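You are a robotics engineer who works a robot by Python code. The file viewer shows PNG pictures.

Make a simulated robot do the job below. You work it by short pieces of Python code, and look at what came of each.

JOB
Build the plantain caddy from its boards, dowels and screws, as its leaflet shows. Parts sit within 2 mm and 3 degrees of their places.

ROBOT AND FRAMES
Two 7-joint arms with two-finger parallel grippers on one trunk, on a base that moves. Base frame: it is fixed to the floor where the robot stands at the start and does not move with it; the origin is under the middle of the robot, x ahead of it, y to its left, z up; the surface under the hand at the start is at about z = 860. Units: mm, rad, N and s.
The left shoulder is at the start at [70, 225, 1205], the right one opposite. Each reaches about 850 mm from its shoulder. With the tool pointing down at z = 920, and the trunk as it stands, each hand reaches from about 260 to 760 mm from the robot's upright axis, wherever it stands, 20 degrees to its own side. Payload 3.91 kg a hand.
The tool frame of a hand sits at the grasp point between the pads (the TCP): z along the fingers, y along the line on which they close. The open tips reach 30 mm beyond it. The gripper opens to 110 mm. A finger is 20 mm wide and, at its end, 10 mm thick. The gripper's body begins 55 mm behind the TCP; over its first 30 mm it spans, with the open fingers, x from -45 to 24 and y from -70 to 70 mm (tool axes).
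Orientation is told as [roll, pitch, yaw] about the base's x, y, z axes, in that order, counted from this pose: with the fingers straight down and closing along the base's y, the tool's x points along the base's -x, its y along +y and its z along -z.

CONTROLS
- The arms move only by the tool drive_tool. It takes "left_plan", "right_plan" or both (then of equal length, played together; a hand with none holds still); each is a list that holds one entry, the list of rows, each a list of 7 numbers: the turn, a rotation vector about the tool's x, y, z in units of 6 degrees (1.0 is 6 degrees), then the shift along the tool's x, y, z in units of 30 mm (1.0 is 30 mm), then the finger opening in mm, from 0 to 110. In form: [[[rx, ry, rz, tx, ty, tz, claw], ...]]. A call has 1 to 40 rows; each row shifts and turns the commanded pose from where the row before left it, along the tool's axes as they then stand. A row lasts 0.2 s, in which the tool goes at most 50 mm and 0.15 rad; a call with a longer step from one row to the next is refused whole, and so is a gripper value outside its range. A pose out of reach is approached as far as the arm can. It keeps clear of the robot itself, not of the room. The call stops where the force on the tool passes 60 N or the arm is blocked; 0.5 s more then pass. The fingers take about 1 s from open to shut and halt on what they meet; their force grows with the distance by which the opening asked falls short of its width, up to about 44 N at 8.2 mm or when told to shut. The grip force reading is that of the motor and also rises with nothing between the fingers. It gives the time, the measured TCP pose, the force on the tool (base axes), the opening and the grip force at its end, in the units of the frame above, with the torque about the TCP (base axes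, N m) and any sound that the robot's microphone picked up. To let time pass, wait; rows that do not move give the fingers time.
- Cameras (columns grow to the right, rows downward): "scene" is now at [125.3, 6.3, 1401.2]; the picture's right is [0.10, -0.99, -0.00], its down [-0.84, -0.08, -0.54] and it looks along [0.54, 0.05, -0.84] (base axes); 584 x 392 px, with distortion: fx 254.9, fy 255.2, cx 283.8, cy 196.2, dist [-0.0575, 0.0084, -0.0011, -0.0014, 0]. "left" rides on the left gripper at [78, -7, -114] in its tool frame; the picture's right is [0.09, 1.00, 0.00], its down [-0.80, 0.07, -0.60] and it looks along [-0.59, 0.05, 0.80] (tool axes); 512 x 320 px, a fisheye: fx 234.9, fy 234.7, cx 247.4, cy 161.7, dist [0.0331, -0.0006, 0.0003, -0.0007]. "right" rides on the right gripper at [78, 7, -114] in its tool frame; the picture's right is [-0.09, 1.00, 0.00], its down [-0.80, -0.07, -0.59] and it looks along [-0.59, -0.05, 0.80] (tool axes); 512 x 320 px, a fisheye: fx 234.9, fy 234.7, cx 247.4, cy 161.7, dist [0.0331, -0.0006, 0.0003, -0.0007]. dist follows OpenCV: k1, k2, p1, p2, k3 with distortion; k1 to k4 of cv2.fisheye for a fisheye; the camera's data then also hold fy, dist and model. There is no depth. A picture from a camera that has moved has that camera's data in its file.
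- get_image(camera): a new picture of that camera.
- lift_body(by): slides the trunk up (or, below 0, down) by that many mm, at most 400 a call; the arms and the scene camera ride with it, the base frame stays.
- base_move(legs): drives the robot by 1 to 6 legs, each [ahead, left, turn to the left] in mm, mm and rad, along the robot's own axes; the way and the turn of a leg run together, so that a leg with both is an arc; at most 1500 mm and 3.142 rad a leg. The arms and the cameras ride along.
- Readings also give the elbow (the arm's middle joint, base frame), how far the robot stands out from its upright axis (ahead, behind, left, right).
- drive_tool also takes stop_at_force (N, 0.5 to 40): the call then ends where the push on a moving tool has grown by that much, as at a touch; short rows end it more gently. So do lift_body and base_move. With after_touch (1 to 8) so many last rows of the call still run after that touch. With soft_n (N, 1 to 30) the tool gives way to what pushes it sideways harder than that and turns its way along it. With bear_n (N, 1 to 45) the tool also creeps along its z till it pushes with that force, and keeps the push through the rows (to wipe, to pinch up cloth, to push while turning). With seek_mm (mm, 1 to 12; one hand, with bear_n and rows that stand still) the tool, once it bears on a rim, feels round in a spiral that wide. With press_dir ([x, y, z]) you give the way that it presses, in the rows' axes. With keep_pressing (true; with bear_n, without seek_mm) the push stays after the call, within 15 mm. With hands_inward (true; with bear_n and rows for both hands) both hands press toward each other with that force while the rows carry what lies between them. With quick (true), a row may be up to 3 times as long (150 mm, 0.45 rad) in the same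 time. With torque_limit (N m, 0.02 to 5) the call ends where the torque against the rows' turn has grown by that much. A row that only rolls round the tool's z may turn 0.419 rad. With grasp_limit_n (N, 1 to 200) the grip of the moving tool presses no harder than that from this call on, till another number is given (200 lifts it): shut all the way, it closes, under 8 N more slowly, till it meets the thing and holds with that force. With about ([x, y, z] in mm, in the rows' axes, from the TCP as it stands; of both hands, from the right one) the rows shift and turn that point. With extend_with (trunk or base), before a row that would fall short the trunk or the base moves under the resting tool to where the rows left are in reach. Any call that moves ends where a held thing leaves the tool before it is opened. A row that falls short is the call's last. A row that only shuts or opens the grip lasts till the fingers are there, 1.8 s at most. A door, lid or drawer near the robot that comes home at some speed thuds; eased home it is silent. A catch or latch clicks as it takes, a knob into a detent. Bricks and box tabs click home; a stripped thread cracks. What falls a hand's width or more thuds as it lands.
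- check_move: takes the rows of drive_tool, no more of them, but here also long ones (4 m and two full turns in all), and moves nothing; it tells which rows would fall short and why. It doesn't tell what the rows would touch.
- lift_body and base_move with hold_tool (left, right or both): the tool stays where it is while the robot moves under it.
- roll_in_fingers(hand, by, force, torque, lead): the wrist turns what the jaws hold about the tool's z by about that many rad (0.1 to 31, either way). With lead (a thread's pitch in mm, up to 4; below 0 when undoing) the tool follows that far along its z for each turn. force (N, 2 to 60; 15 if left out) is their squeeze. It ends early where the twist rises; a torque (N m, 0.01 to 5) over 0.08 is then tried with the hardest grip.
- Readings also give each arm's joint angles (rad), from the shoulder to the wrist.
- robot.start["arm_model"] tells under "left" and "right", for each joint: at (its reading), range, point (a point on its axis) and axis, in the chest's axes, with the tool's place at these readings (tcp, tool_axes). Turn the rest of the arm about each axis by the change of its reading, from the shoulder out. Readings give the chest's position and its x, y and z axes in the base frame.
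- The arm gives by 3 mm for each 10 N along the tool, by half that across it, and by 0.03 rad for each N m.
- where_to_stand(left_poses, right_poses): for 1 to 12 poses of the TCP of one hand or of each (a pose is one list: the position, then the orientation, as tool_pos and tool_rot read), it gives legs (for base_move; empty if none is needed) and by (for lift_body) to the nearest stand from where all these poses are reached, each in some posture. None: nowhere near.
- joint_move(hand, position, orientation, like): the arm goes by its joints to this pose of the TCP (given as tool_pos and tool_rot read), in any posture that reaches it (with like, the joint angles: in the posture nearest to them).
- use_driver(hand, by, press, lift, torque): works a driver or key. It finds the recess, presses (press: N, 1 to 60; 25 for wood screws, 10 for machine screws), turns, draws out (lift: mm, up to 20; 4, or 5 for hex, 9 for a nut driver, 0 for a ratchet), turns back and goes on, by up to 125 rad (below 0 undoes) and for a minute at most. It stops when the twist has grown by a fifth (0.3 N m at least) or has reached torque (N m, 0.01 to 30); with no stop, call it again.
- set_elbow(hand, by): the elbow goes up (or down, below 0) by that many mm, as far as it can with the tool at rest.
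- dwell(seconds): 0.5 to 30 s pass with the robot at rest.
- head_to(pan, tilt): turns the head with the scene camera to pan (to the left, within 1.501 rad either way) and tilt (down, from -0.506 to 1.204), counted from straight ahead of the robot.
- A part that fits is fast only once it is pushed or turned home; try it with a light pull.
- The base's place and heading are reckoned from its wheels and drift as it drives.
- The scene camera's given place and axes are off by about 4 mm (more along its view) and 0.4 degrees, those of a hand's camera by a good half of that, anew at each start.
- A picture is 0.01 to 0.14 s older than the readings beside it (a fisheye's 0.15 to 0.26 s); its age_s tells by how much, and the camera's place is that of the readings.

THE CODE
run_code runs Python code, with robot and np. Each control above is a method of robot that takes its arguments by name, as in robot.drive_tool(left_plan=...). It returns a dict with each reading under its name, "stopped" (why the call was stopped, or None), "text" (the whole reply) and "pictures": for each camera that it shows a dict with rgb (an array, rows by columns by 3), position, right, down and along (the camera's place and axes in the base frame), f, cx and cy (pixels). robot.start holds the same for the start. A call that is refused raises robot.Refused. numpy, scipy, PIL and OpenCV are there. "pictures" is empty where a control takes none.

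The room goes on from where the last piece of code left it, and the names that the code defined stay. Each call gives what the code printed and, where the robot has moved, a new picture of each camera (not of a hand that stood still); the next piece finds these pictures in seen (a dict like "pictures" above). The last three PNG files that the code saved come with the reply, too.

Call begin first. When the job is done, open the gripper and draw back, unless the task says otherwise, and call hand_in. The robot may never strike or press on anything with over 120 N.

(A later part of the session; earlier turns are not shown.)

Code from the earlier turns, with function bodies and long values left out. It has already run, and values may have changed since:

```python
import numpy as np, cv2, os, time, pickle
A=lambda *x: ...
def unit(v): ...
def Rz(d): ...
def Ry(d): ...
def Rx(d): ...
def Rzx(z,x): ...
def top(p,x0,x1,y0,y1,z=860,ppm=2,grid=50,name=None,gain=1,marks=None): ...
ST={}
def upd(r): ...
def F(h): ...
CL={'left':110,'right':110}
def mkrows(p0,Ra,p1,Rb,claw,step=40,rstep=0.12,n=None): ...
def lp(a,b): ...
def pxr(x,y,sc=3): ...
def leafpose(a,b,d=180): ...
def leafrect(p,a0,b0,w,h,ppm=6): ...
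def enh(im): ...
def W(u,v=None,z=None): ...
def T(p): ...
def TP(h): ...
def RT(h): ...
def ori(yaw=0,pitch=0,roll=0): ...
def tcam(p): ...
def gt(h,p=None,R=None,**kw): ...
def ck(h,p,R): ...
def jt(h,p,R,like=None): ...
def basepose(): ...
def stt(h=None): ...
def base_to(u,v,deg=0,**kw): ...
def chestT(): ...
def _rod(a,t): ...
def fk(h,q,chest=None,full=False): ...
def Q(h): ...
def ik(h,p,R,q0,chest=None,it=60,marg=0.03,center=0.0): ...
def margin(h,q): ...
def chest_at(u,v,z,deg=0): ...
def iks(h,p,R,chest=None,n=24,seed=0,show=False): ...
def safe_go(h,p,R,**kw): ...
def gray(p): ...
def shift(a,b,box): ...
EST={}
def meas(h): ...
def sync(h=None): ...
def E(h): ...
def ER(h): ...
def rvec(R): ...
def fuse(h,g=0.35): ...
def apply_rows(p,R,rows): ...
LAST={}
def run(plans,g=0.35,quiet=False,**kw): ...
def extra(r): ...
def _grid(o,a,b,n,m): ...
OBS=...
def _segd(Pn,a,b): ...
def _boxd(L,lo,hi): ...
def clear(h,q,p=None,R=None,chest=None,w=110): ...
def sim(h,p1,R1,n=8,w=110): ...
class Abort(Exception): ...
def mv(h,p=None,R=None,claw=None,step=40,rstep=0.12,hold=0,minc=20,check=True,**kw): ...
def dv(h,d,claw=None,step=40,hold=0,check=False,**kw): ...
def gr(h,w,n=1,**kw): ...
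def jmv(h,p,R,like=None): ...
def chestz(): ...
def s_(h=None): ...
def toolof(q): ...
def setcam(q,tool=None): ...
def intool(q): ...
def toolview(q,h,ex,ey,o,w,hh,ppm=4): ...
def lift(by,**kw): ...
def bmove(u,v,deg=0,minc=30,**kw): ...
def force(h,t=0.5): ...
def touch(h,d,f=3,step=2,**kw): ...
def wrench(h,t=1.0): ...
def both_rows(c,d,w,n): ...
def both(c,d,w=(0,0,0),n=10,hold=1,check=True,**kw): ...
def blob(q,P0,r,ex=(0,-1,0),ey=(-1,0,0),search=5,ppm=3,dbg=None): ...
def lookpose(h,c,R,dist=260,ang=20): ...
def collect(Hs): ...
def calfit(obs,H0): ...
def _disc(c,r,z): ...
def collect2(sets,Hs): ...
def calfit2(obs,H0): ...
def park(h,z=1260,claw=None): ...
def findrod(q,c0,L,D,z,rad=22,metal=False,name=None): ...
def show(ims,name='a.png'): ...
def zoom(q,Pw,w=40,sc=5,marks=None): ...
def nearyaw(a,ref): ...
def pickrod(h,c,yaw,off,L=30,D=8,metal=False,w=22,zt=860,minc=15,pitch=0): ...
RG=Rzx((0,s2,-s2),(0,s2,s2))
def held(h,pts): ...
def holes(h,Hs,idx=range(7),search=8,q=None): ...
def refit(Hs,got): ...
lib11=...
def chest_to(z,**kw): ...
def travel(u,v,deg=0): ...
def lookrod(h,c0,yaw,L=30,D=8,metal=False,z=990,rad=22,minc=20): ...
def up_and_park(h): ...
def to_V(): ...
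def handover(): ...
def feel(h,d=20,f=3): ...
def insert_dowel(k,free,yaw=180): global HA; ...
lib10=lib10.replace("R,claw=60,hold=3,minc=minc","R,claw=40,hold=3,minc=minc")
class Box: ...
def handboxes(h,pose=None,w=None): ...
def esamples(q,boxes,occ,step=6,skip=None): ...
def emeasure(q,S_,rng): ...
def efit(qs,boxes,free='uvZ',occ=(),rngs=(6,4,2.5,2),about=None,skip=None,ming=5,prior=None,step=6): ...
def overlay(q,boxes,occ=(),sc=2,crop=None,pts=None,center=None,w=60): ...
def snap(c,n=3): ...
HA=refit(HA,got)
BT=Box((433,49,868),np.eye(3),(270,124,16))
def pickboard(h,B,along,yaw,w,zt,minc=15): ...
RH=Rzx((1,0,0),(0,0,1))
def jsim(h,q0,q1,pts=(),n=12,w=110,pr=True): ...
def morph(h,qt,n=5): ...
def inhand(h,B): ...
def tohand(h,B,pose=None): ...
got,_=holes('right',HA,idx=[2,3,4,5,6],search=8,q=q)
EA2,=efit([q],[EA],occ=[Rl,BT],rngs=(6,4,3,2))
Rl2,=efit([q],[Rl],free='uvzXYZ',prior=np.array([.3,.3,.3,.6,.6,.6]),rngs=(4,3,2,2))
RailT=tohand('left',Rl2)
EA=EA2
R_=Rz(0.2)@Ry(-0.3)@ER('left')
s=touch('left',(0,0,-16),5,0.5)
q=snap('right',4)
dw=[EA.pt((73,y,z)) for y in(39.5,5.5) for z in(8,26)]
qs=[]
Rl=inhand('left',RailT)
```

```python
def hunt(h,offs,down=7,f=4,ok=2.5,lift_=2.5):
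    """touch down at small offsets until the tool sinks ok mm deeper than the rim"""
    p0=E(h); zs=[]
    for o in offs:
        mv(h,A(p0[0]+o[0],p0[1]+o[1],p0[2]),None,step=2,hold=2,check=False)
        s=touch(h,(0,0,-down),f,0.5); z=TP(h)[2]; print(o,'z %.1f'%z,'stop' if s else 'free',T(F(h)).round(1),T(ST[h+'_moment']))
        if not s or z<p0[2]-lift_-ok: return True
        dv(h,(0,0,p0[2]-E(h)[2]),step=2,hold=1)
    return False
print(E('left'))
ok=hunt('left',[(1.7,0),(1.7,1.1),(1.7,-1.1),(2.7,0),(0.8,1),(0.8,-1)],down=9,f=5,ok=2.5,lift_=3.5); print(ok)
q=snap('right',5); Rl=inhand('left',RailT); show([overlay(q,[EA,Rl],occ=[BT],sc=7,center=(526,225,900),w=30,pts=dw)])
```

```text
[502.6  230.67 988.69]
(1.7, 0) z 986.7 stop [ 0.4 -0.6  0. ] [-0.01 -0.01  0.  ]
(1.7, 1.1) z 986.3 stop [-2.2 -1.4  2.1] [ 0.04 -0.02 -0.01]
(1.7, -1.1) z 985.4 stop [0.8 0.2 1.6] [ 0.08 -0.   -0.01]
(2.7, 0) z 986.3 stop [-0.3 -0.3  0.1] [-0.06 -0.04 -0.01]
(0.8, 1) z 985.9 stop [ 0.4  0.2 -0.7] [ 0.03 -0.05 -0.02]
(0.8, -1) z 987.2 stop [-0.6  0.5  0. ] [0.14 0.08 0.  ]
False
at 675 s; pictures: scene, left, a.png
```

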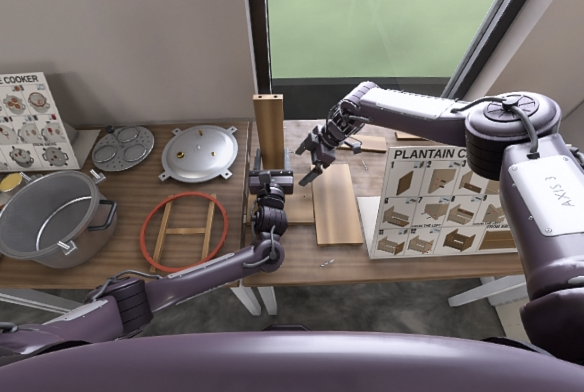

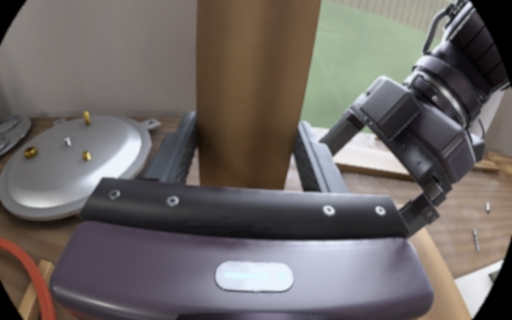

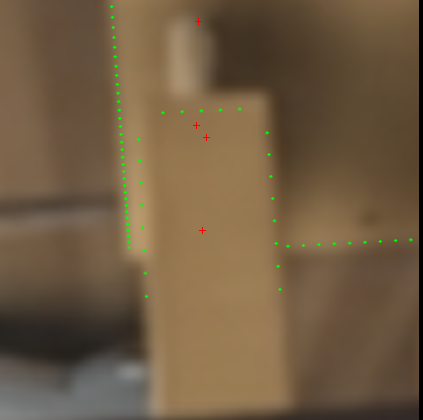

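```python
lib13=r'''
def touch(h,d,f=3,step=2,hold=1,**kw):
    d=A(d); n=int(min(38,max(1,np.ceil(np.linalg.norm(d)/step)))); p0,Ra=E(h),ER(h)
    r=run({h:mkrows(p0,Ra,p0+d,Ra,CL[h],n=n)+[[0,0,0,0,0,0,CL[h]]]*hold},stop_at_force=f,quiet=True,**kw)
    if r['stopped'] and "row's line" in r['stopped']:
        e=unit(d); EST[h]=[p0+e*((TP(h)-p0)@e),Ra]
    return r['stopped']
'''
open('lib13.py','w').write(lib13); exec(lib13)
HL=np.array([(73,39.5,8),(73,5.5,8),(-73,39.5,8),(-73,5.5,8),(40,80.3,8),(-40,80.3,8),(0,-71,8)])
print({k:((v-EA.c)@EA.R-HL[k]).round(1) for k,v in got.items()})
Ro=Rx(15)@ori(92); po=lookpose('right',(490,215,885),Ro,240,24); print(po)
mv('right',po,Ro,hold=3); q=snap('right',5)
got,_=holes('right',np.array([EA.pt(l) for l in HL]),idx=[2,3,4,5,6],search=6,q=q)
print({k:((v-EA.c)@EA.R-HL[k]).round(1) for k,v in got.items()})
Rl=inhand('left',RailT); Rl2,=efit([q],[Rl],free='uvz',prior=np.array([.1,.1,.3]),rngs=(4,3,2,2))
print((np.array([Rl2.pt((-135,y,0)) for y in(-17,17)])-EA.c)@EA.R)
show([overlay(q,[EA,Rl2],occ=[BT],sc=4,crop=(150,20,400,180),pts=[EA.pt(l) for l in HL])])
```

```text
{2: array([-0.5,  3.8, -0. ]), 3: array([-0.7,  3.7, -0. ]), 4: array([-0.1,  2.7, -0. ]), 6: array([-0.5,  2.6, -0. ])}
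[497.68 169.06 981.65]
{3: array([-1.2,  2.9, -0. ]), 4: array([ 0.2,  2.5, -0. ]), 5: array([ 0.2,  3.4, -0. ]), 6: array([-0.8,  1.3, -0. ])}
fit shift [-0.86  2.05 -0.34] turn deg [0. 0. 0.] n 34 med px 0.14
[[73.17 39.49 29.66]
 [73.26  5.49 29.77]]
at 676 s; pictures: scene, right, left, a.png
```

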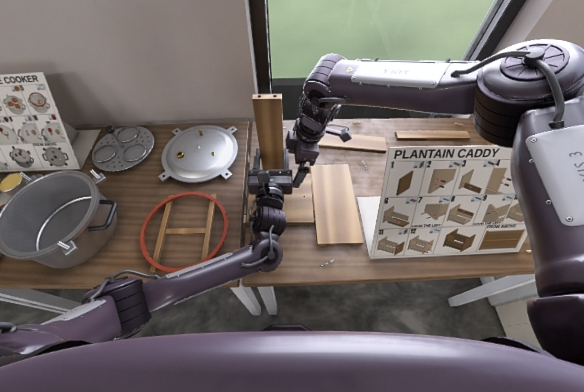

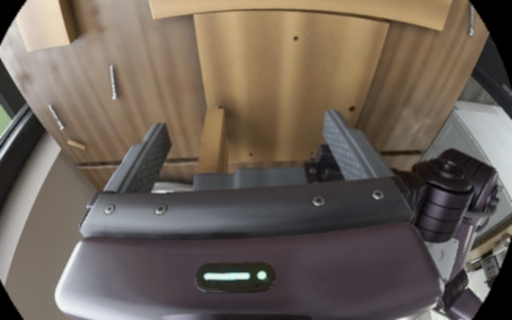

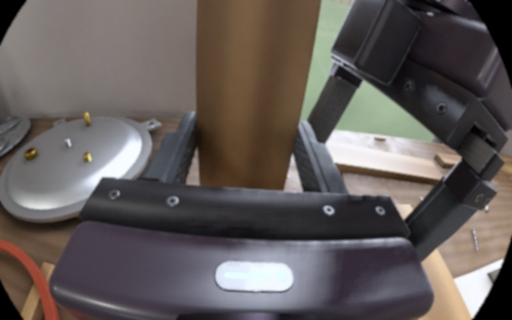

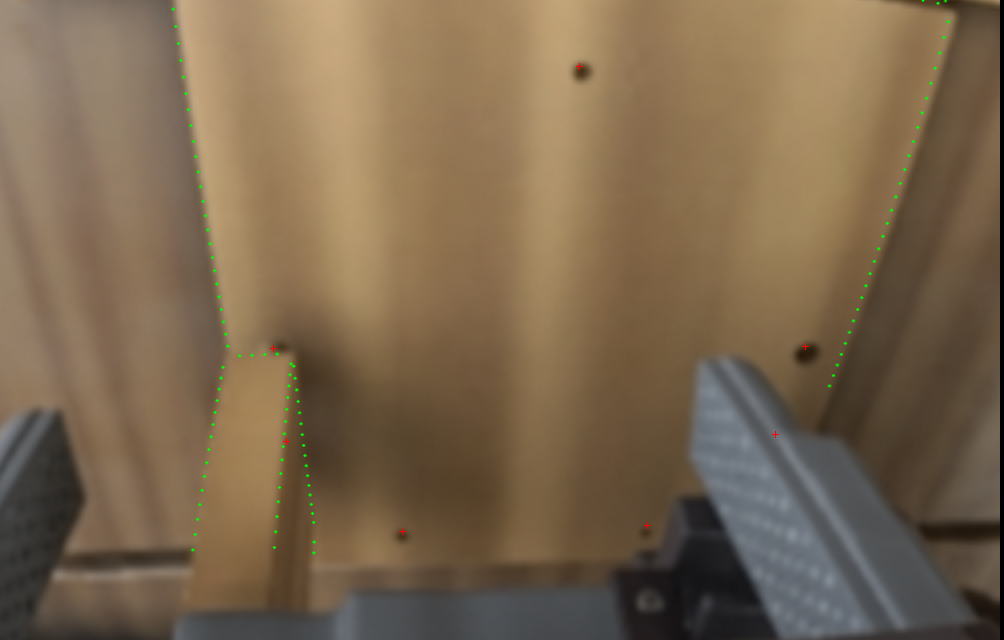

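```python
EA=EA.moved((-0.1,2.0,0))
ok=hunt('left',[(0.2,2.2),(0.2,3.2),(0.2,1.2),(1.2,2.2),(-0.8,2.2)],down=9,f=5,ok=2.5,lift_=3.3); print(ok)
q=snap('right',5); Rl=inhand('left',RailT); show([overlay(q,[EA,Rl],occ=[BT],sc=6,center=(526,225,900),w=30)])
```

```text
(0.2, 2.2) z 983.2 stop [0.4 1.6 1. ] [ 0.1   0.11 -0.12]
(0.2, 3.2) z 983.5 stop [-0.1  1.8  0.2] [ 0.09  0.12 -0.09]
(0.2, 1.2) z 986.3 stop [0.1 0.4 0.8] [ 0.06  0.09 -0.02]
(1.2, 2.2) z 983.6 stop [0.  1.6 2.2] [ 0.11  0.1  -0.09]
(-0.8, 2.2) z 983.1 stop [0.5 1.6 0.3] [ 0.11  0.03 -0.03]
False
at 701 s; pictures: scene, left, a.png
```

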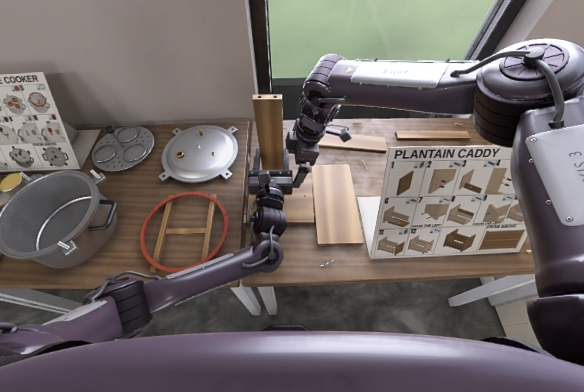

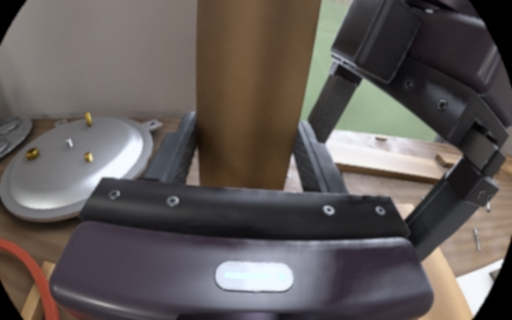

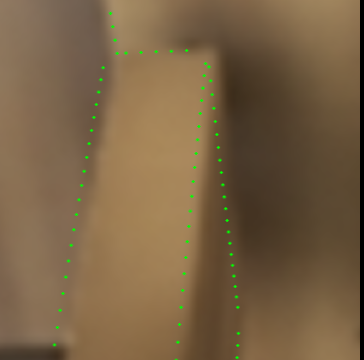

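```python
dv('left',(1.0,1.0,0),step=2,hold=2)
def pushlog(h,d,n,fmax,per=1.0):
    d=unit(d)
    for i in range(n):
        run({h:mkrows(E(h),ER(h),E(h)+d*per,ER(h),CL[h],n=1)+[[0,0,0,0,0,0,CL[h]]]*3},g=0); f=T(F(h))
        print(i+1,TP(h).round(1),f.round(1),T(ST[h+'_moment']))
        if -f@d>fmax: break
dv('left',(0,0,-4),step=1,hold=1)
pushlog('left',(0,0,-1),14,22,1.5)
```

```text
1 [502.6 231.6 983.8] [-0.3  0.6 -0.1] [ 0.08  0.06 -0.04]
2 [502.4 231.5 983.3] [-0.6  1.3  3.2] [ 0.1   0.11 -0.07]
3 [504.1 232.9 982.6] [-1.2  1.7  6.4] [ 0.13  0.09 -0.1 ]
4 [504.  232.9 982.2] [-1.1  1.3  8.2] [ 0.14  0.14 -0.07]
5 [504.5 231.7 982.2] [-2.1  1.   9.2] [ 0.13  0.13 -0.13]
6 [504.3 232.6 981.5] [-1.6  3.  12.5] [ 0.22  0.11 -0.15]
7 [504.4 232.6 981. ] [-3.   2.  14.9] [ 0.26  0.09 -0.19]
8 [504.2 233.4 980.7] [-0.8  1.4 15.4] [ 0.22  0.   -0.13]
9 [503.9 231.5 980.3] [-2.   1.1 18.5] [ 0.19  0.01 -0.21]
10 [503.8 231.4 979.8] [-1.   0.8 21.5] [ 0.21 -0.04 -0.21]
11 [504.2 232.9 977.5] [-2.1  1.1 20.8] [ 0.21 -0.17 -0.21]
12 [504. 233. 977.] [-1.2 -0.2 21.8] [ 0.22 -0.21 -0.17]
13 [503.9 233.5 977.6] [-3.9  1.4 24.6] [ 0.28 -0.28 -0.21]
at 714 s; pictures: scene, left
```

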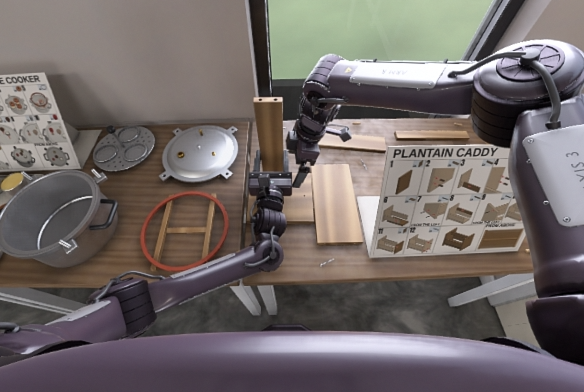

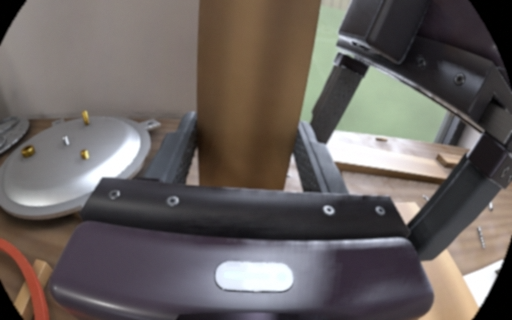

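```python
def unload(h,tol=2.5,n=6):
    for i in range(n):
        f=T(F(h)); 
        if np.linalg.norm(f-A(0,0,-1))<tol: break
        run({h:mkrows(E(h),ER(h),E(h)+(f-A(0,0,-1))*.3,ER(h),CL[h],n=1)+[[0,0,0,0,0,0,CL[h]]]*2},g=0)
    sync(h); s_(h)
unload('left')
Ro=Rx(32)@ori(92); po=A(535,138,935); mv('right',po,Ro,hold=3); q=snap('right',5)
Rl=inhand('left',RailT); show([overlay(q,[EA,Rl],occ=[BT],sc=6,center=(526,215,900),w=36,pts=[EA.pt((73,-9.5,z)) for z in(8,13,18,23)])])
```

```text
L [504.2 233.9 978. ] rpy [175.2  88.8  -6.4] F [0.7 0.3 1. ] M [ 0.   -0.45 -0.23] w 63.6 g 43.8 q [ 0.41  0.26 -1.27  1.37  1.08 -0.28 -2.66] (63, 'nb/body')
at 718 s; pictures: scene, right, a.png
```

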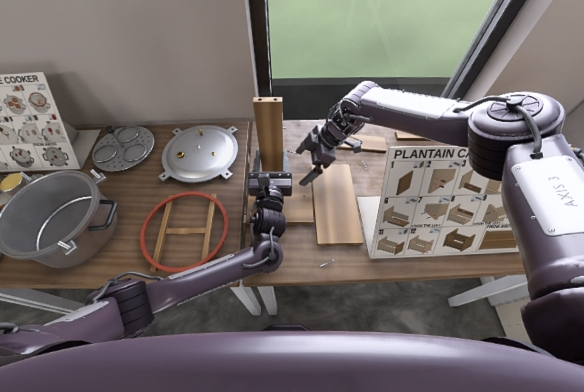

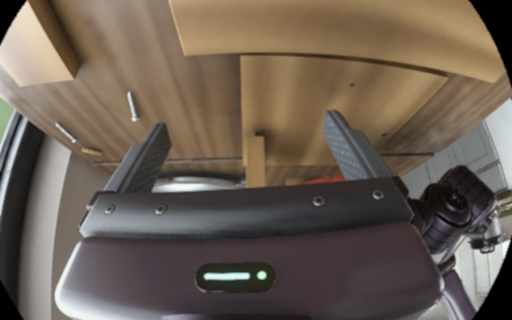

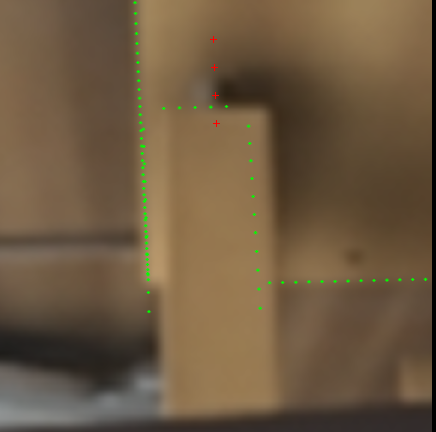

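```python
gr('left',72); s_('left')
q=snap('right',5); Rl=Box(EA.pt((73,22.5,8+12+135)),EA.R@RH,(270,64,16))
Rl,=efit([q],[Rl],free='uzY',prior=np.array([.1,.1,.1]),about=EA.pt((73,22.5,20)),rngs=(4,3,2,2))
im1=overlay(q,[Rl],sc=5,center=(526,215,910),w=36)
mv('right',(520,110,1060),Rx(15)@ori(92)); mv('right',(520,120,1230),ori(90)); 
mv('right',(526,215,1225),ori(90),claw=60,hold=3); s_('right'); q=snap('right',4)
tp=[Rl.pt((135,y,0)) for y in(-17,17)]
print([blob(q,x,4,search=8) for x in tp], tp)
show([im1,overlay(q,[Rl],sc=4,center=Rl.pt((135,0,0)),w=50,pts=tp)])
```

```text
L [504.8 232.6 976. ] rpy [178.7  89.4  -2.7] F [ 0.5 -0.2 -0.2] M [-0.01 -0.01  0.  ] w 71.5 g 0.1 q [ 0.41  0.26 -1.26  1.37  1.08 -0.29 -2.67] (64, 'nb/body')
fit shift [-0.52  0.    0.02] turn deg [0.   1.73 0.  ] n 17 med px 0.19
Traceback (most recent call last):
  File "code73", line 7, in <module>
    mv('right',(526,215,1225),ori(90),claw=60,hold=3); s_('right'); q=snap('right',4)
    ~~^^^^^^^^^^^^^^^^^^^^^^^^^^^^^^^^^^^^^^^^^^^^^^^
Abort: reach: right hand would fall short: row 3 (row 3: the arm would meet the robot's body; short by 17.0 mm and 0.0 rad; the last pose is in reach with the trunk moved by 50.0 mm; with extend_with the robot looks for a place from which the rows are in reach)
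at 722 s; pictures: scene, right, left
```

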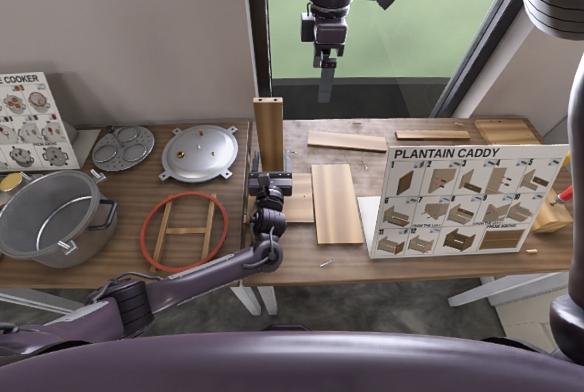

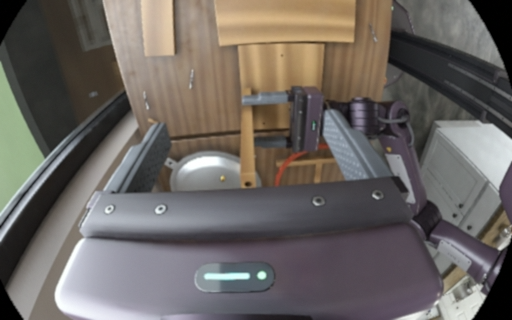

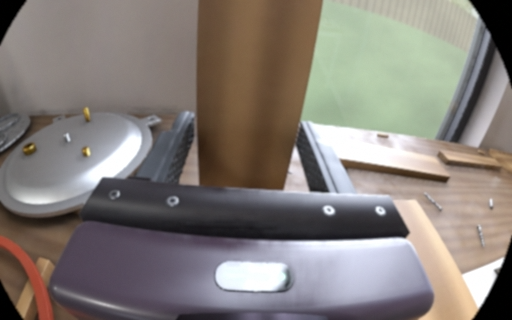

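```python
gr('left',90); dv('left',(-45,0,0),step=15)
lift(65)
mv('right',(526,215,1235),ori(90),claw=60,hold=3); s_(); q=snap('right',4)
tp=[Rl.pt((135,y,0)) for y in(-17,17)]
print([blob(q,x,4,search=9) for x in tp], tp)
show([overlay(q,[Rl],sc=4,center=Rl.pt((135,0,0)),w=50,pts=tp)])
```

```text
L [ 458.7  233.7 1042.1] rpy [167.4  89.5 -14.1] F [ 0.4  0.1 -0.2] M [ 0.   -0.02 -0.02] w 89.8 g 0.0 q [ 0.34  0.3  -1.32  1.5   1.18 -0.28 -2.75] (118, 'nb/body')
R [ 527.8  218.7 1236.2] rpy [-0.1 -0.2 90. ] F [-0.8  0.5  0.5] M [-0.01  0.01  0.02] w 60.2 g 0.1 q [ 2.02 -0.31 -2.43  0.68 -1.24  1.03  0.98] (210, 'wall/body')
[(array([ 527.19,  249.18, 1157.88]), np.float64(0.7226298026781849), np.float64(0.08691961582681787)), (array([ 526.12,  215.16, 1157.91]), np.float64(0.8022411780252676), np.float64(0.09023297595472994))] [array([ 534.36,  249.59, 1157.88]), array([ 533.63,  215.6 , 1157.91])]
at 728 s; pictures: scene, right, left, a.png
```

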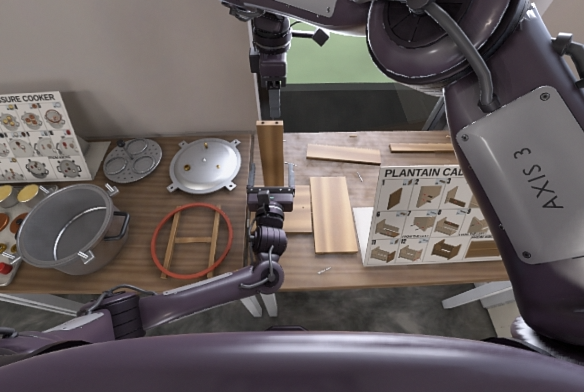

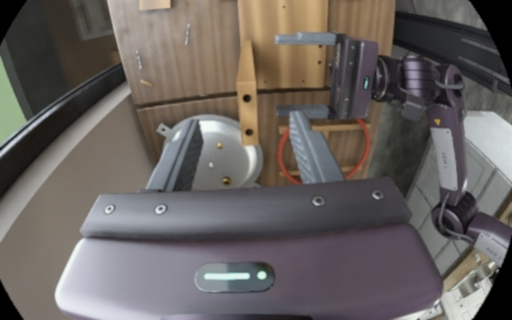

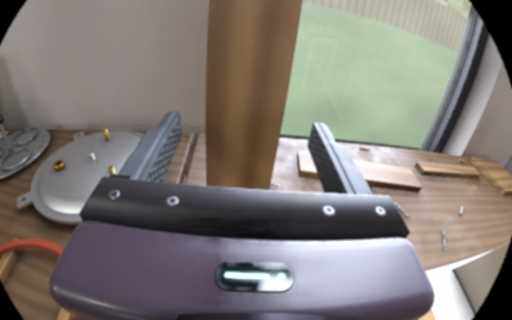

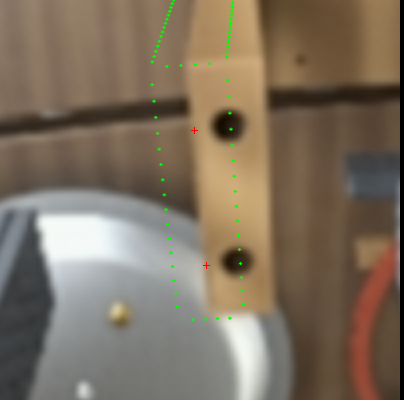

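```python
def press(h,fmax,per=3.0,n=25,zmin=-1e9,every=1):
    tot=0
    for i in range(n):
        f=T(F(h)); st_=per if f[2]<fmax-8 else 1.2; d=A(np.clip(f[0]*.15,-1,1)*(abs(f[0])>1.2),np.clip(f[1]*.15,-1,1)*(abs(f[1])>1.2),-st_)
        r=run({h:mkrows(E(h),ER(h),E(h)+d,ER(h),CL[h],n=2)+[[0,0,0,0,0,0,CL[h]]]*2},g=0); f=T(F(h))
        if i%every==0 or f[2]>fmax: print('%.1f'%TP(h)[2],f.round(0),end='; ')
        if f[2]>fmax or r['stopped'] or TP(h)[2]<zmin: break
    print()
def release(h,up=10):
    f=T(F(h))[2]; run({h:mkrows(E(h),ER(h),E(h)+A(0,0,max(0,f)*.42+up),ER(h),CL[h],n=6)+[[0,0,0,0,0,0,CL[h]]]*2},g=0); sync(h)
mv('right',(526.6,232,1200),ori(90),claw=0,step=10,hold=4)
print('top',feel('right'))
press('right',50)
release('right',8); print('top',feel('right')); dv('right',(0,0,10))
```

```text
top 1157.7
1187.5 [-0.  1.  4.]; 1186.8 [-0.  1. 10.]; 1186.8 [ 1. -0. 18.]; 1186.8 [-1.  0. 22.]; 1185.4 [ 1.  2. 22.]; 1186.0 [-1.  1. 33.]; 1185.7 [-0.  2. 35.]; 1184.5 [-1.  1. 39.]; 1183.7 [-1.  1. 43.]; 1183.3 [-1. -0. 45.]; 1182.2 [-0.  1. 46.]; 1181.8 [-1.  0. 47.]; 1182.0 [ 0.  1. 49.]; 1181.6 [-1.  0. 51.]; 
top 1152.2
at 752 s; pictures: scene, right
```

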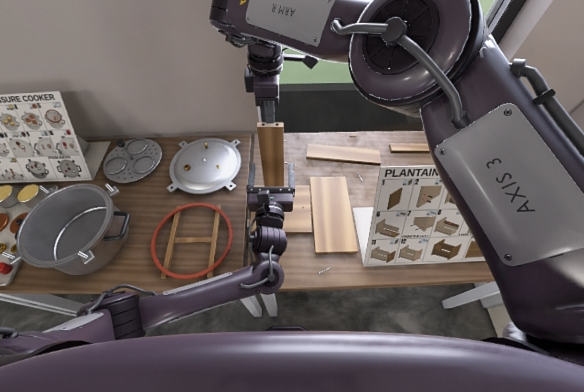

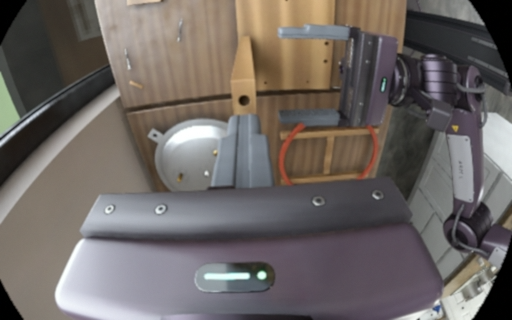

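```python
for v in (232+22,232-22):
    mv('right',(526.6+(v-232)*.025,v,1192),ori(90),step=10,hold=2)
    print('top',feel('right')); press('right',53,per=4); release('right',8); print('top',feel('right')); dv('right',(0,0,10))
```

```text
Traceback (most recent call last):
  File "code76", line 3, in <module>
    mv('right',(526.6+(v-232)*.025,v,1192),ori(90),step=10,hold=2)
    ~~^^^^^^^^^^^^^^^^^^^^^^^^^^^^^^^^^^^^^^^^^^^^^^^^^^^^^^^^^^^^
Abort: reach: right hand would fall short: row 1, 2, 3 (row 1: the arm would meet the robot's body; short by 6.0 mm and 0.0 rad; no clear posture reaches the last pose from here; it does with the base 100.0 mm ahead and 0.0 to the left; it does with the tool turned by [0.07, -0.244, 0.0] rad about the base axes; with extend_with the robot looks for a place from which the rows are in reach)
at 752 s; pictures: scene
```

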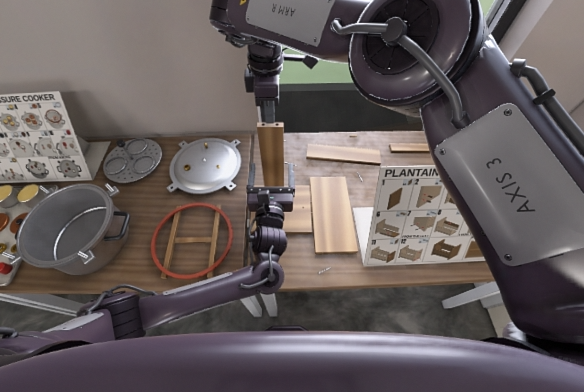

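```python
dv('right',(0,-40,45)); dv('left',(-15,-50,0))
bmove(-85,262,0)
mv('right',(526,215,1230),ori(90),claw=60,hold=4); q=snap('right',4)
tp=[blob(q,A(526.6,232+y,1152),4,search=9)[0] for y in(-17,17)]; ct=np.mean(tp,0); print(tp)
for dy in (22,-22):
    mv('right',(ct[0]+dy*.025,ct[1]+dy,1194),ori(90),claw=0,step=10,hold=4)
    print('top',feel('right')); press('right',53,per=4); release('right',8); print('top',feel('right')); dv('right',(0,0,10))
```

```text
base [-89.45 264.67  -0.56] None
[array([ 526.45,  217.7 , 1152.  ]), array([ 527.71,  251.55, 1152.  ])]
top 1149.9
1181.2 [1. 0. 6.]; 1181.2 [-0.  1. 15.]; 1181.2 [-0.  1. 22.]; 1181.2 [ 1.  1. 30.]; 1181.1 [-0.  1. 38.]; 1180.9 [ 0.  2. 46.]; 1180.8 [ 0.  1. 48.]; 1180.8 [-0.  1. 50.]; 1180.7 [ 0.  1. 52.]; 1180.7 [-0.  2. 51.]; 1181.2 [-0.  1. 54.]; 
top 1151.4
top 1151.2
1181.0 [-0.  1.  8.]; 1181.0 [-0.  1. 15.]; 1181.7 [ 0.  1. 24.]; 1181.7 [ 0. -2. 32.]; 1181.7 [-1. -1. 39.]; 1181.7 [-0. -1. 46.]; 1180.8 [ 0. -2. 47.]; 1180.8 [ 1. -2. 50.]; 1180.8 [ 0. -2. 53.]; 1180.7 [-0. -2. 53.]; 1180.7 [-0. -1. 56.]; 
top 1151.9
at 800 s; pictures: scene, right, left
```

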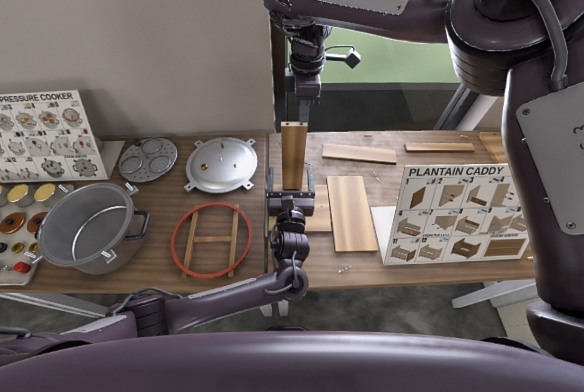

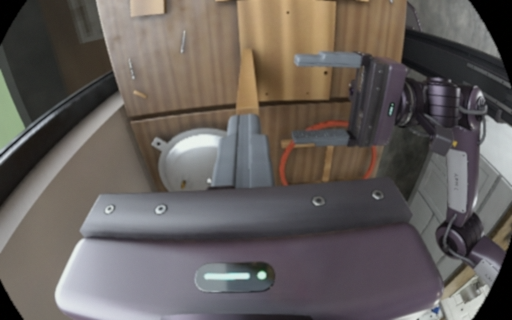

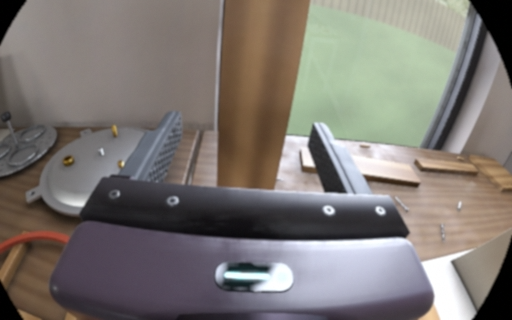

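```python
mv('right',(ct[0],ct[1],1190),ori(90),claw=0,step=10,hold=2)
mv('left',(ct[0]-70,ct[1]+1.5,1010),Rz(-1.5)@RH,claw=84,hold=2)
mv('left',(ct[0],ct[1],1010),Rz(-1.5)@RH,step=10,hold=3); s_('left')
gr('left',0); s_('left')
print('top',feel('right'))
def press2(fl,fr,n=30,per=2.5,zmin=-1e9):
    for i in range(n):
        pl={}; fs={}
        for h,fm in(('left',fl),('right',fr)):
            f=T(F(h)); st_=np.clip((fm-f[2])*.3,-1,per); d=A(np.clip(f[0]*.15,-1,1)*(abs(f[0])>1.5),np.clip(f[1]*.15,-1,1)*(abs(f[1])>1.5),-st_)
            pl[h]=mkrows(E(h),ER(h),E(h)+d,ER(h),CL[h],n=2)+[[0,0,0,0,0,0,CL[h]]]*2
        r=run(pl,g=0); a,b=T(F('left')),T(F('right'))
        print('L %.1f'%TP('left')[2],a.round(0),'R %.1f'%TP('right')[2],b.round(0),end=' ;\n' if i%2 else ' ; ')
        if r['stopped'] or (a[2]>fl-2 and b[2]>fr-2): break
press2(38,48)
```

```text
L [ 528.2  231.8 1009.8] rpy [-73.8  89.6 104.7] F [-0.2 -0.   0.6] M [-0.01  0.01  0.01] w 83.9 g 0.2 q [ 0.45 -0.01 -1.23  0.99  1.04 -0.2  -2.6 ] (94, 'nb/body')
L [ 528.3  232.  1009.6] rpy [-63.1  89.7 115.6] F [ 0.5 -0.7  0.4] M [-0.02 -0.1   0.01] w 63.8 g 44.1 q [ 0.45 -0.01 -1.23  1.    1.04 -0.2  -2.6 ] (92, 'nb/body')
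top 1150.7
L 1009.6 [-1. -2.  3.] R 1181.4 [-1.  0.  3.] ; L 1009.6 [-1.  0. 10.] R 1181.4 [ 1.  1. 10.] ;
L 1009.6 [-2.  2. 15.] R 1179.6 [2. 1. 8.] ; L 1009.5 [ 1.  2. 19.] R 1179.6 [ 1. -0. 14.] ;
L 1009.5 [-1.  2. 22.] R 1179.6 [ 0. -1. 23.] ; L 1009.4 [-1.  2. 26.] R 1179.6 [ 1.  1. 27.] ;
L 1009.0 [-1.  2. 28.] R 1179.2 [ 2.  1. 30.] ; L 1006.8 [-1.  2. 33.] R 1178.8 [ 3.  0. 30.] ;
L 1005.8 [ 0.  1. 32.] R 1178.3 [ 2.  1. 35.] ; L 1005.5 [ 2.  0. 33.] R 1177.1 [ 2.  1. 38.] ;
L 1005.5 [ 3. -1. 35.] R 1176.6 [ 0.  0. 39.] ; L 1005.0 [ 3.  1. 36.] R 1176.5 [ 1.  0. 43.] ;
L 1004.4 [ 1.  1. 35.] R 1174.3 [ 2. -0. 45.] ; L 1004.4 [ 2.  1. 36.] R 1174.3 [ 1.  0. 46.] ;
L 1004.3 [ 2.  1. 37.] R 1174.2 [-0.  1. 46.] ;
at 825 s; pictures: scene, right, left
```

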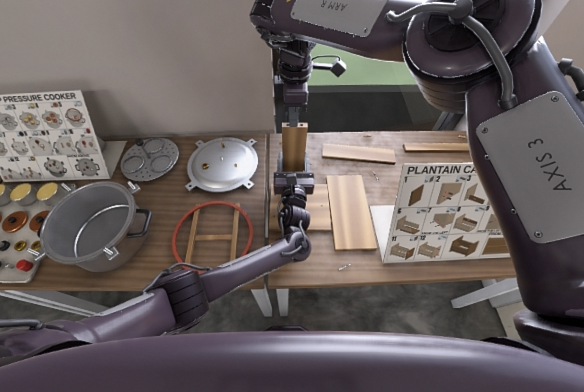

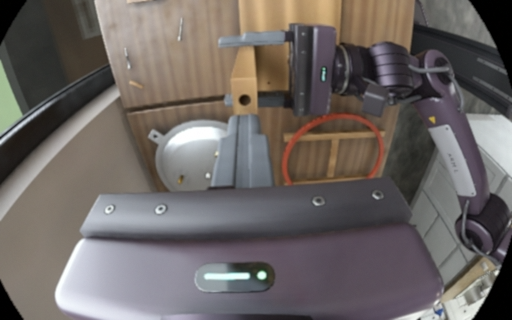

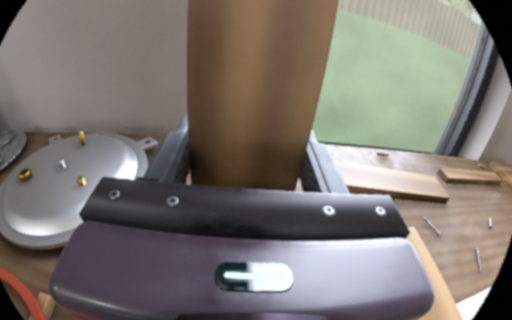

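```python
press2(42,52,n=4); print()
release('right',8); unload('left'); gr('left',84); print('top',feel('right')); dv('right',(0,-30,30)); 
dv('left',(-70,0,0),step=15)
mv('right',(520,120,1210),ori(90),claw=110); mv('right',(525,120,1040),Rx(20)@ori(92))
mv('right',(535,138,940),Rx(32)@ori(92),hold=3); q=snap('right',5)
got,_=holes('right',np.array([EA.pt(l) for l in HL]),idx=[2,3,4,5,6],search=6,q=q); print({k:((v-EA.c)@EA.R-HL[k]).round(1) for k,v in got.items()})
show([zoom(q,(526,210,890),36,6,[EA.pt((73+x,-9.5,8)) for x in(-8,8)])])
```

```text
L 1004.2 [ 2.  1. 38.] R 1174.2 [ 3.  0. 50.] ; L 1003.0 [ 1.  2. 40.] R 1174.2 [ 3. -0. 52.] ;

L [531.6 232.1 999.1] rpy [164.1  89.8 -17.3] F [ 1.3 -0.6  0.9] M [-0.22 -0.4  -0.17] w 63.8 g 44.1 q [ 0.45 -0.04 -1.22  0.92  1.03 -0.16 -2.56] (83, 'nb/body')
top 1146.6
{3: array([-2.6,  3.3, -0. ]), 6: array([-2.6,  0.5, -0. ])}
at 844 s; pictures: scene, right, left, a.png
```

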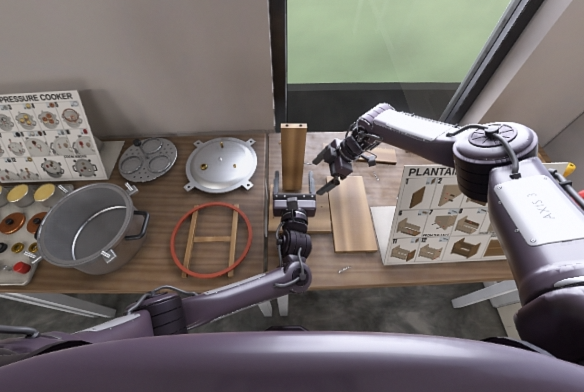

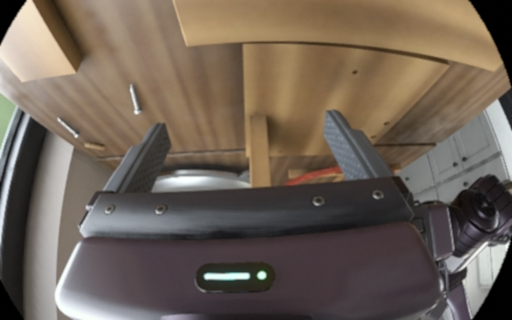

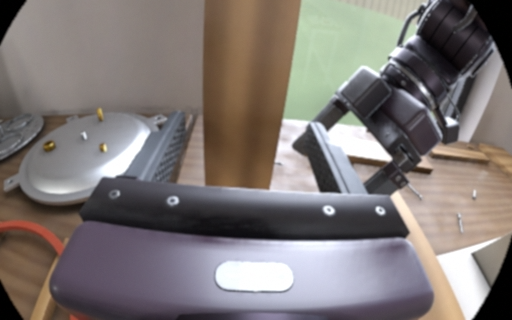

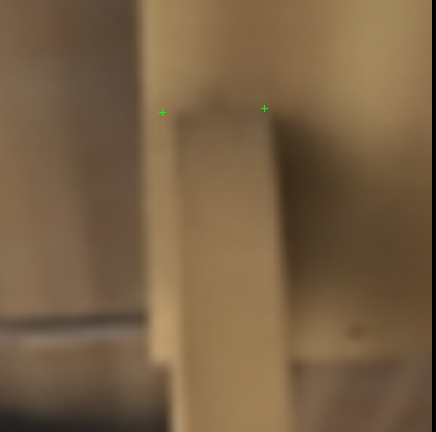

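```python
lib14=r'''
def boxpts(B,d=16):
    g=[np.linspace(-x,x,max(2,int(2*x/d)+1)) for x in B.h]; return B.pt(np.array(np.meshgrid(*g)).reshape(3,-1).T)
def setasm(boxes): OBS['asm']=np.vstack([boxpts(b) for b in boxes])
class noasm:
    def __enter__(s): s.o=OBS.pop('asm',None)
    def __exit__(s,*a):
        if s.o is not None: OBS['asm']=s.o
def elbow(h,by):
    r=upd(robot.set_elbow(hand=h,by=by)); fuse(h); print('elbow',T(ST[h+'_elbow']).round(),Q(h),extra(r)[:60])
'''
open('lib14.py','w').write(lib14); exec(lib14)
EA=EA.moved((0,2,0))
def railbox(EA,s): return Box(EA.pt((73*s,22.5,8+135)),EA.R@RH,(270,64,16))
setasm([railbox(EA,1)])
mv('right',(525,110,1060),Rx(15)@ori(92)); mv('right',(480,60,1240),ori(90)); park('right')
mv('left',(430,300,1080),Rz(-10)@RH)
mv('left',(410,300,1100),Rzx((0.62,-0.5,-0.55),(0,0,1))); elbow('left',130); elbow('left',130)
mv('left',(400,380,1200),Ry(-20)@ori(-120)); park('left'); s_()
travel(30,-330)
c,a=lookrod('right',(555,-588),88); im0=LAST['rod']
show([im0]+pickrod('right',c,a,12,minc=12))
```

```text
elbow [ 182.  709. 1355.] [ 1.46  0.91 -1.99  2.12 -0.12 -0.58 -1.57] 
elbow [ 228.  647. 1464.] [ 1.93  0.61 -2.56  2.12  0.15 -0.58 -1.26] left hand out of reach, approached as far as the arm can: ro
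L [ 343.   489.9 1262.6] rpy [ 15.   -0.1 -90.5] F [-0.6  0.9 -0.1] M [-0.01  0.    0.01] w 83.5 g 0.1 q [ 2.5   0.99 -2.14  2.22 -1.36  0.27  1.16] (264, 'asm/fing')
R [ 338.5   31.4 1260.2] rpy [-15.   -0.2  89.5] F [-0.4  0.3 -0.6] M [-0.03 -0.   -0.01] w 110.1 g 0.1 q [ 2.49  0.97 -2.13  2.22 -1.35  0.27  1.18] (125, 'leaf/fing')
base [-85.74 -19.78  -0.45] None
base [  22.94 -334.74   -0.56] None
seen [ 561.  -586.7  864. ] 87.0 0.37
Traceback (most recent call last):
  File "code80", line 23, in <module>
    show([im0]+pickrod('right',c,a,12,minc=12))
               ~~~~~~~^^^^^^^^^^^^^^^^^^^^^^^^
Abort: clearance (7, 'drv/fing')
at 870 s; pictures: scene, right, left
```

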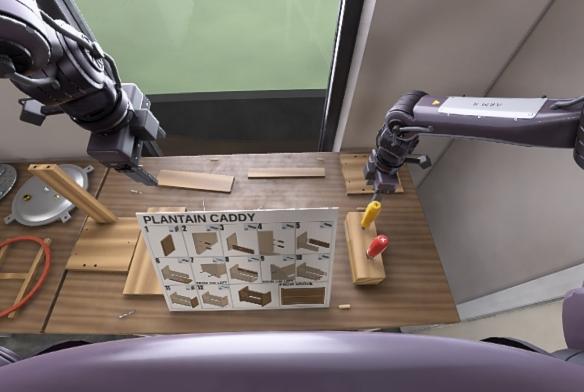

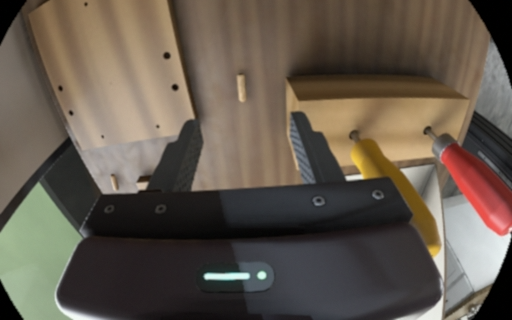

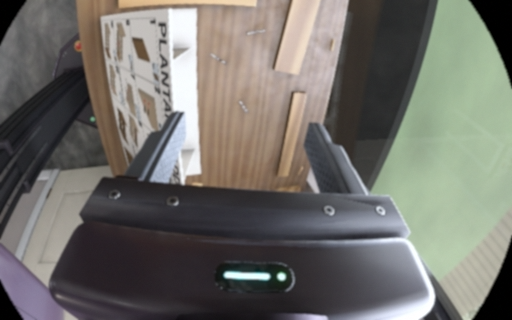

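```python
lib10=lib10.replace("c=A(c[0],c[1],z)\n","c=A(c[0],c[1],z); gr(h,40)\n"); open('lib10.py','w').write(lib10); exec(lib10)
ims=pickrod('right',c,a,12,minc=12); show(ims)
up_and_park('right'); travel(-130,235); chest_to(1340)
cH=A(385,255,1050); pG=cH-RG@A(14,0,26)
lib11=lib11.replace("mv('right',(420,100,1200),ori(180)); mv('right',(430,130,1130),Rx(25)@ori(265))","mv('right',(370,110,1220),ori(180)); mv('right',(375,170,1150),Rx(25)@ori(265))").replace("mv('right',(400,20,1240),Rx(15)@ori(180))","mv('right',(350,50,1240),Rx(15)@ori(180))")
open('lib11.py','w').write(lib11); exec(lib11)
to_V(); s_()
```

```text
rod [ 561.7 -588.   864. ] 87.0 0.42 moved [ 0.7 -1.3  0. ]
touch [ 563.6 -575.9  889.3] True
w 6.4 44.5
w 6.4 43.7
base [-128.93  -24.88   -0.56] None
base [-127.63  231.52   -0.22] None
L [ 386.1  298.4 1091.9] rpy [  44.7   -0.2 -180. ] F [0.9 0.6 0.2] M [0.04 0.01 0.  ] w 29.9 g 0.0 q [ 1.83  0.8  -2.12  1.74 -0.47  0.53 -0.41] (95, 'asm/cam')
R [ 387.9  224.4 1059.1] rpy [ -0.1  44.8 -90.1] F [-0.6  0.4  0.5] M [-0.02 -0.    0.04] w 6.4 g 44.0 q [ 1.8   0.58 -2.2   1.67 -0.29  0.46 -1.85] (62, 'asm/body')
at 903 s; pictures: scene, right, left, a.png
```

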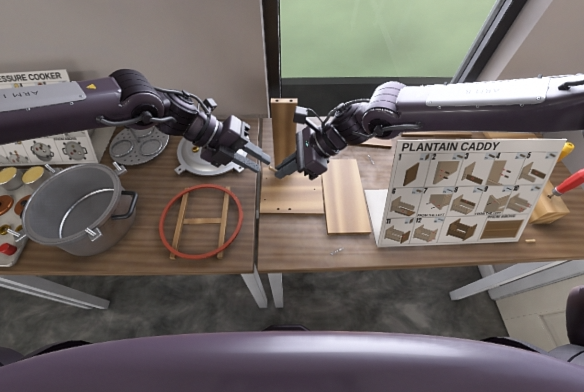

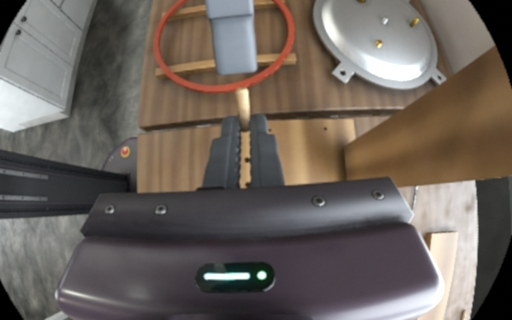

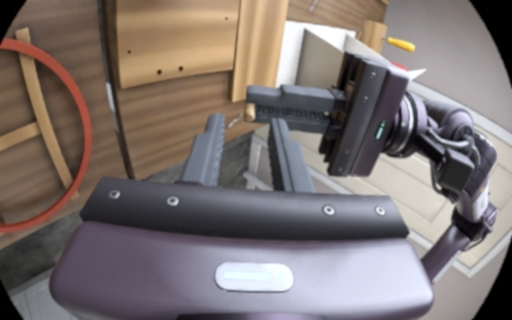

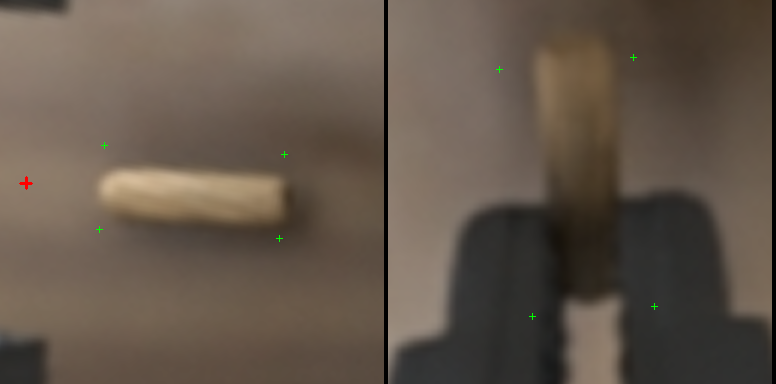

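```python
lib15=r'''
def hunt(h,offs,zok,down=8,f=5):
    p0=E(h)
    for o in offs:
        mv(h,A(p0[0]+o[0],p0[1]+o[1],p0[2]),None,step=2,hold=2,check=False)
        s=touch(h,(0,0,-down),f,0.5); z=TP(h)[2]; print(' ',o,'z %.1f'%z,'stop' if s else 'free',T(F(h)).round(1),T(ST[h+'_moment']))
        if not s or z<zok: return True
        dv(h,(0,0,p0[2]-E(h)[2]),step=2,hold=1)
    return False
RING=[(0,0)]+[(round(r*np.cos(a),1),round(r*np.sin(a),1)) for r,n in((1.3,6),(2.4,10)) for a in np.arange(n)*2*np.pi/n]
def insert_dowel(k,free,yaw=-90,dx=0):
    global HA
    R=ori(yaw); c=HA[k]
    mv('left',A(c[0],c[1],1000),R,hold=3); got,q=holes('left',HA,idx=free,search=12); HA=refit(HA,got)
    mv('left',HA[k]+A(0,0,48+32),R,step=20,hold=4); q=snap('left',4); X,con,ro=blob(q,HA[k],4,search=3); print('hole',(X-HA[k]).round(1),round(con,2),round(ro,2))
    if con<.4 or np.linalg.norm(X-HA[k])>3: raise Abort('hole')
    d=X-q['tool'][0]-dx*R[:,0]; dv('left',(d[0],d[1],d[2]+48+3.5),step=5,hold=3)
    if not hunt('left',RING,922.3): raise Abort('not in')
    for i in range(8):
        run({'left':[[0,0,0,0,0,1/30,0]]*2+[[0,0,0,0,0,0,0]]*2},g=0); f=T(F('left'))[2]
        if f>20 or TP('left')[2]<913: break
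    s_('left'); run({'left':[[0,0,0,0,0,-f*.35/30,0]]+[[0,0,0,0,0,0,0]]*2},g=0); sync('left'); gr('left',20)
    p=E('left'); mv('left',A(p[0],p[1],940),R,step=10); gr('left',0)
    t0=feel('left'); press('left',40,per=4,every=3); release('left',8); print('top',t0,feel('left'))
    dv('left',(0,0,20)); mv('left',HA[k]+A(0,0,90)-20*R[:,0],R,claw=70,hold=4); q=snap('left')
    return zoom(q,HA[k],36,5,[HA[k]+A(0,0,z) for z in(0,18)])
'''
open('lib15.py','w').write(lib15); exec(lib15)
HA=np.array([EA.pt(l) for l in HL])
im1=handover(); im2=insert_dowel(3,[2,3,4,5,6]); show([im1,im2])
```

```text
left w 6.4 [-0.3 -1.   2.4]
holes [2, 3, 4, 5, 6] shift [-2.54 -6.65] turn -0.88 res 0.62
hole [-1.  -0.6  0. ] 0.8 0.02
  (0, 0) z 920.6 free [1.1 0.7 2.8] [ 0.07 -0.04  0.02]
L [376.8 214.  914.6] rpy [  0.1   0.2 -89.9] F [-1.3  1.4 23.6] M [ 0.09  0.02 -0.03] w 6.4 g 43.8 q [ 1.5  -0.01 -2.06  1.14 -1.1   0.12  1.21] (72, 'asm/body')
924.7 [-0.  1.  9.]; 924.4 [-2.  3. 33.]; 924.2 [-2.  3. 41.]; 
top 894.9 894.7
at 954 s; pictures: scene, right, left, a.png
```

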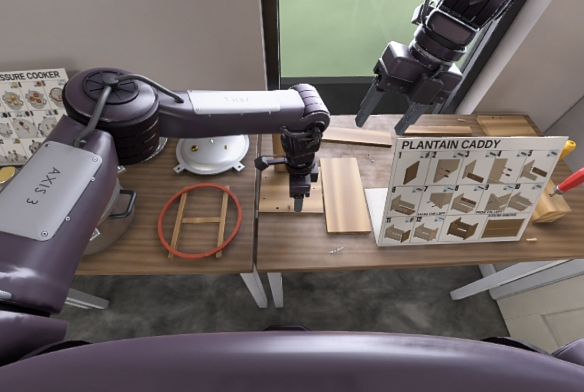

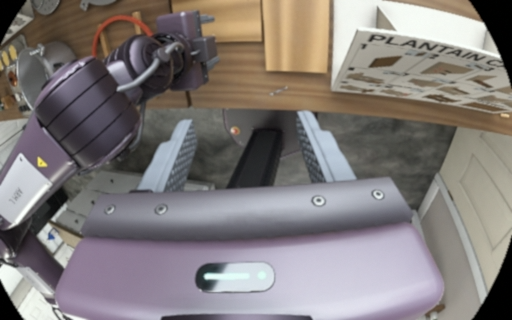

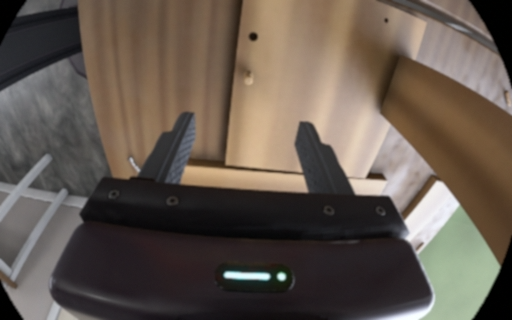

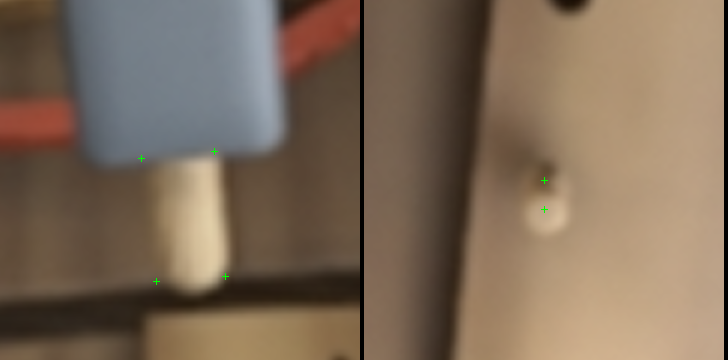

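```python
mv('left',(380,260,1100),ori(-90)); park('left'); park('right'); chest_to(1380); park('left'); park('right')
travel(-150,-330)
mv('right',(270,-530,1230),ori(90),claw=40)
mv('right',(268,-510,1160),ori(90),claw=50,hold=3); q=snap('right')
top(q,200,560,-640,-400,z=864,ppm=2.5,grid=20,name='a.png')
print(findrod(q,(272,-485),30,8,864,rad=25))
```

```text
base [-134.38  -21.24   -0.22] None
base [-148.68 -338.14   -0.16] None
(array([ 261.67, -490.67,  864.  ]), np.float64(91.5), 0.3667681813240051)
at 973 s; pictures: scene, right, left, a.png
```

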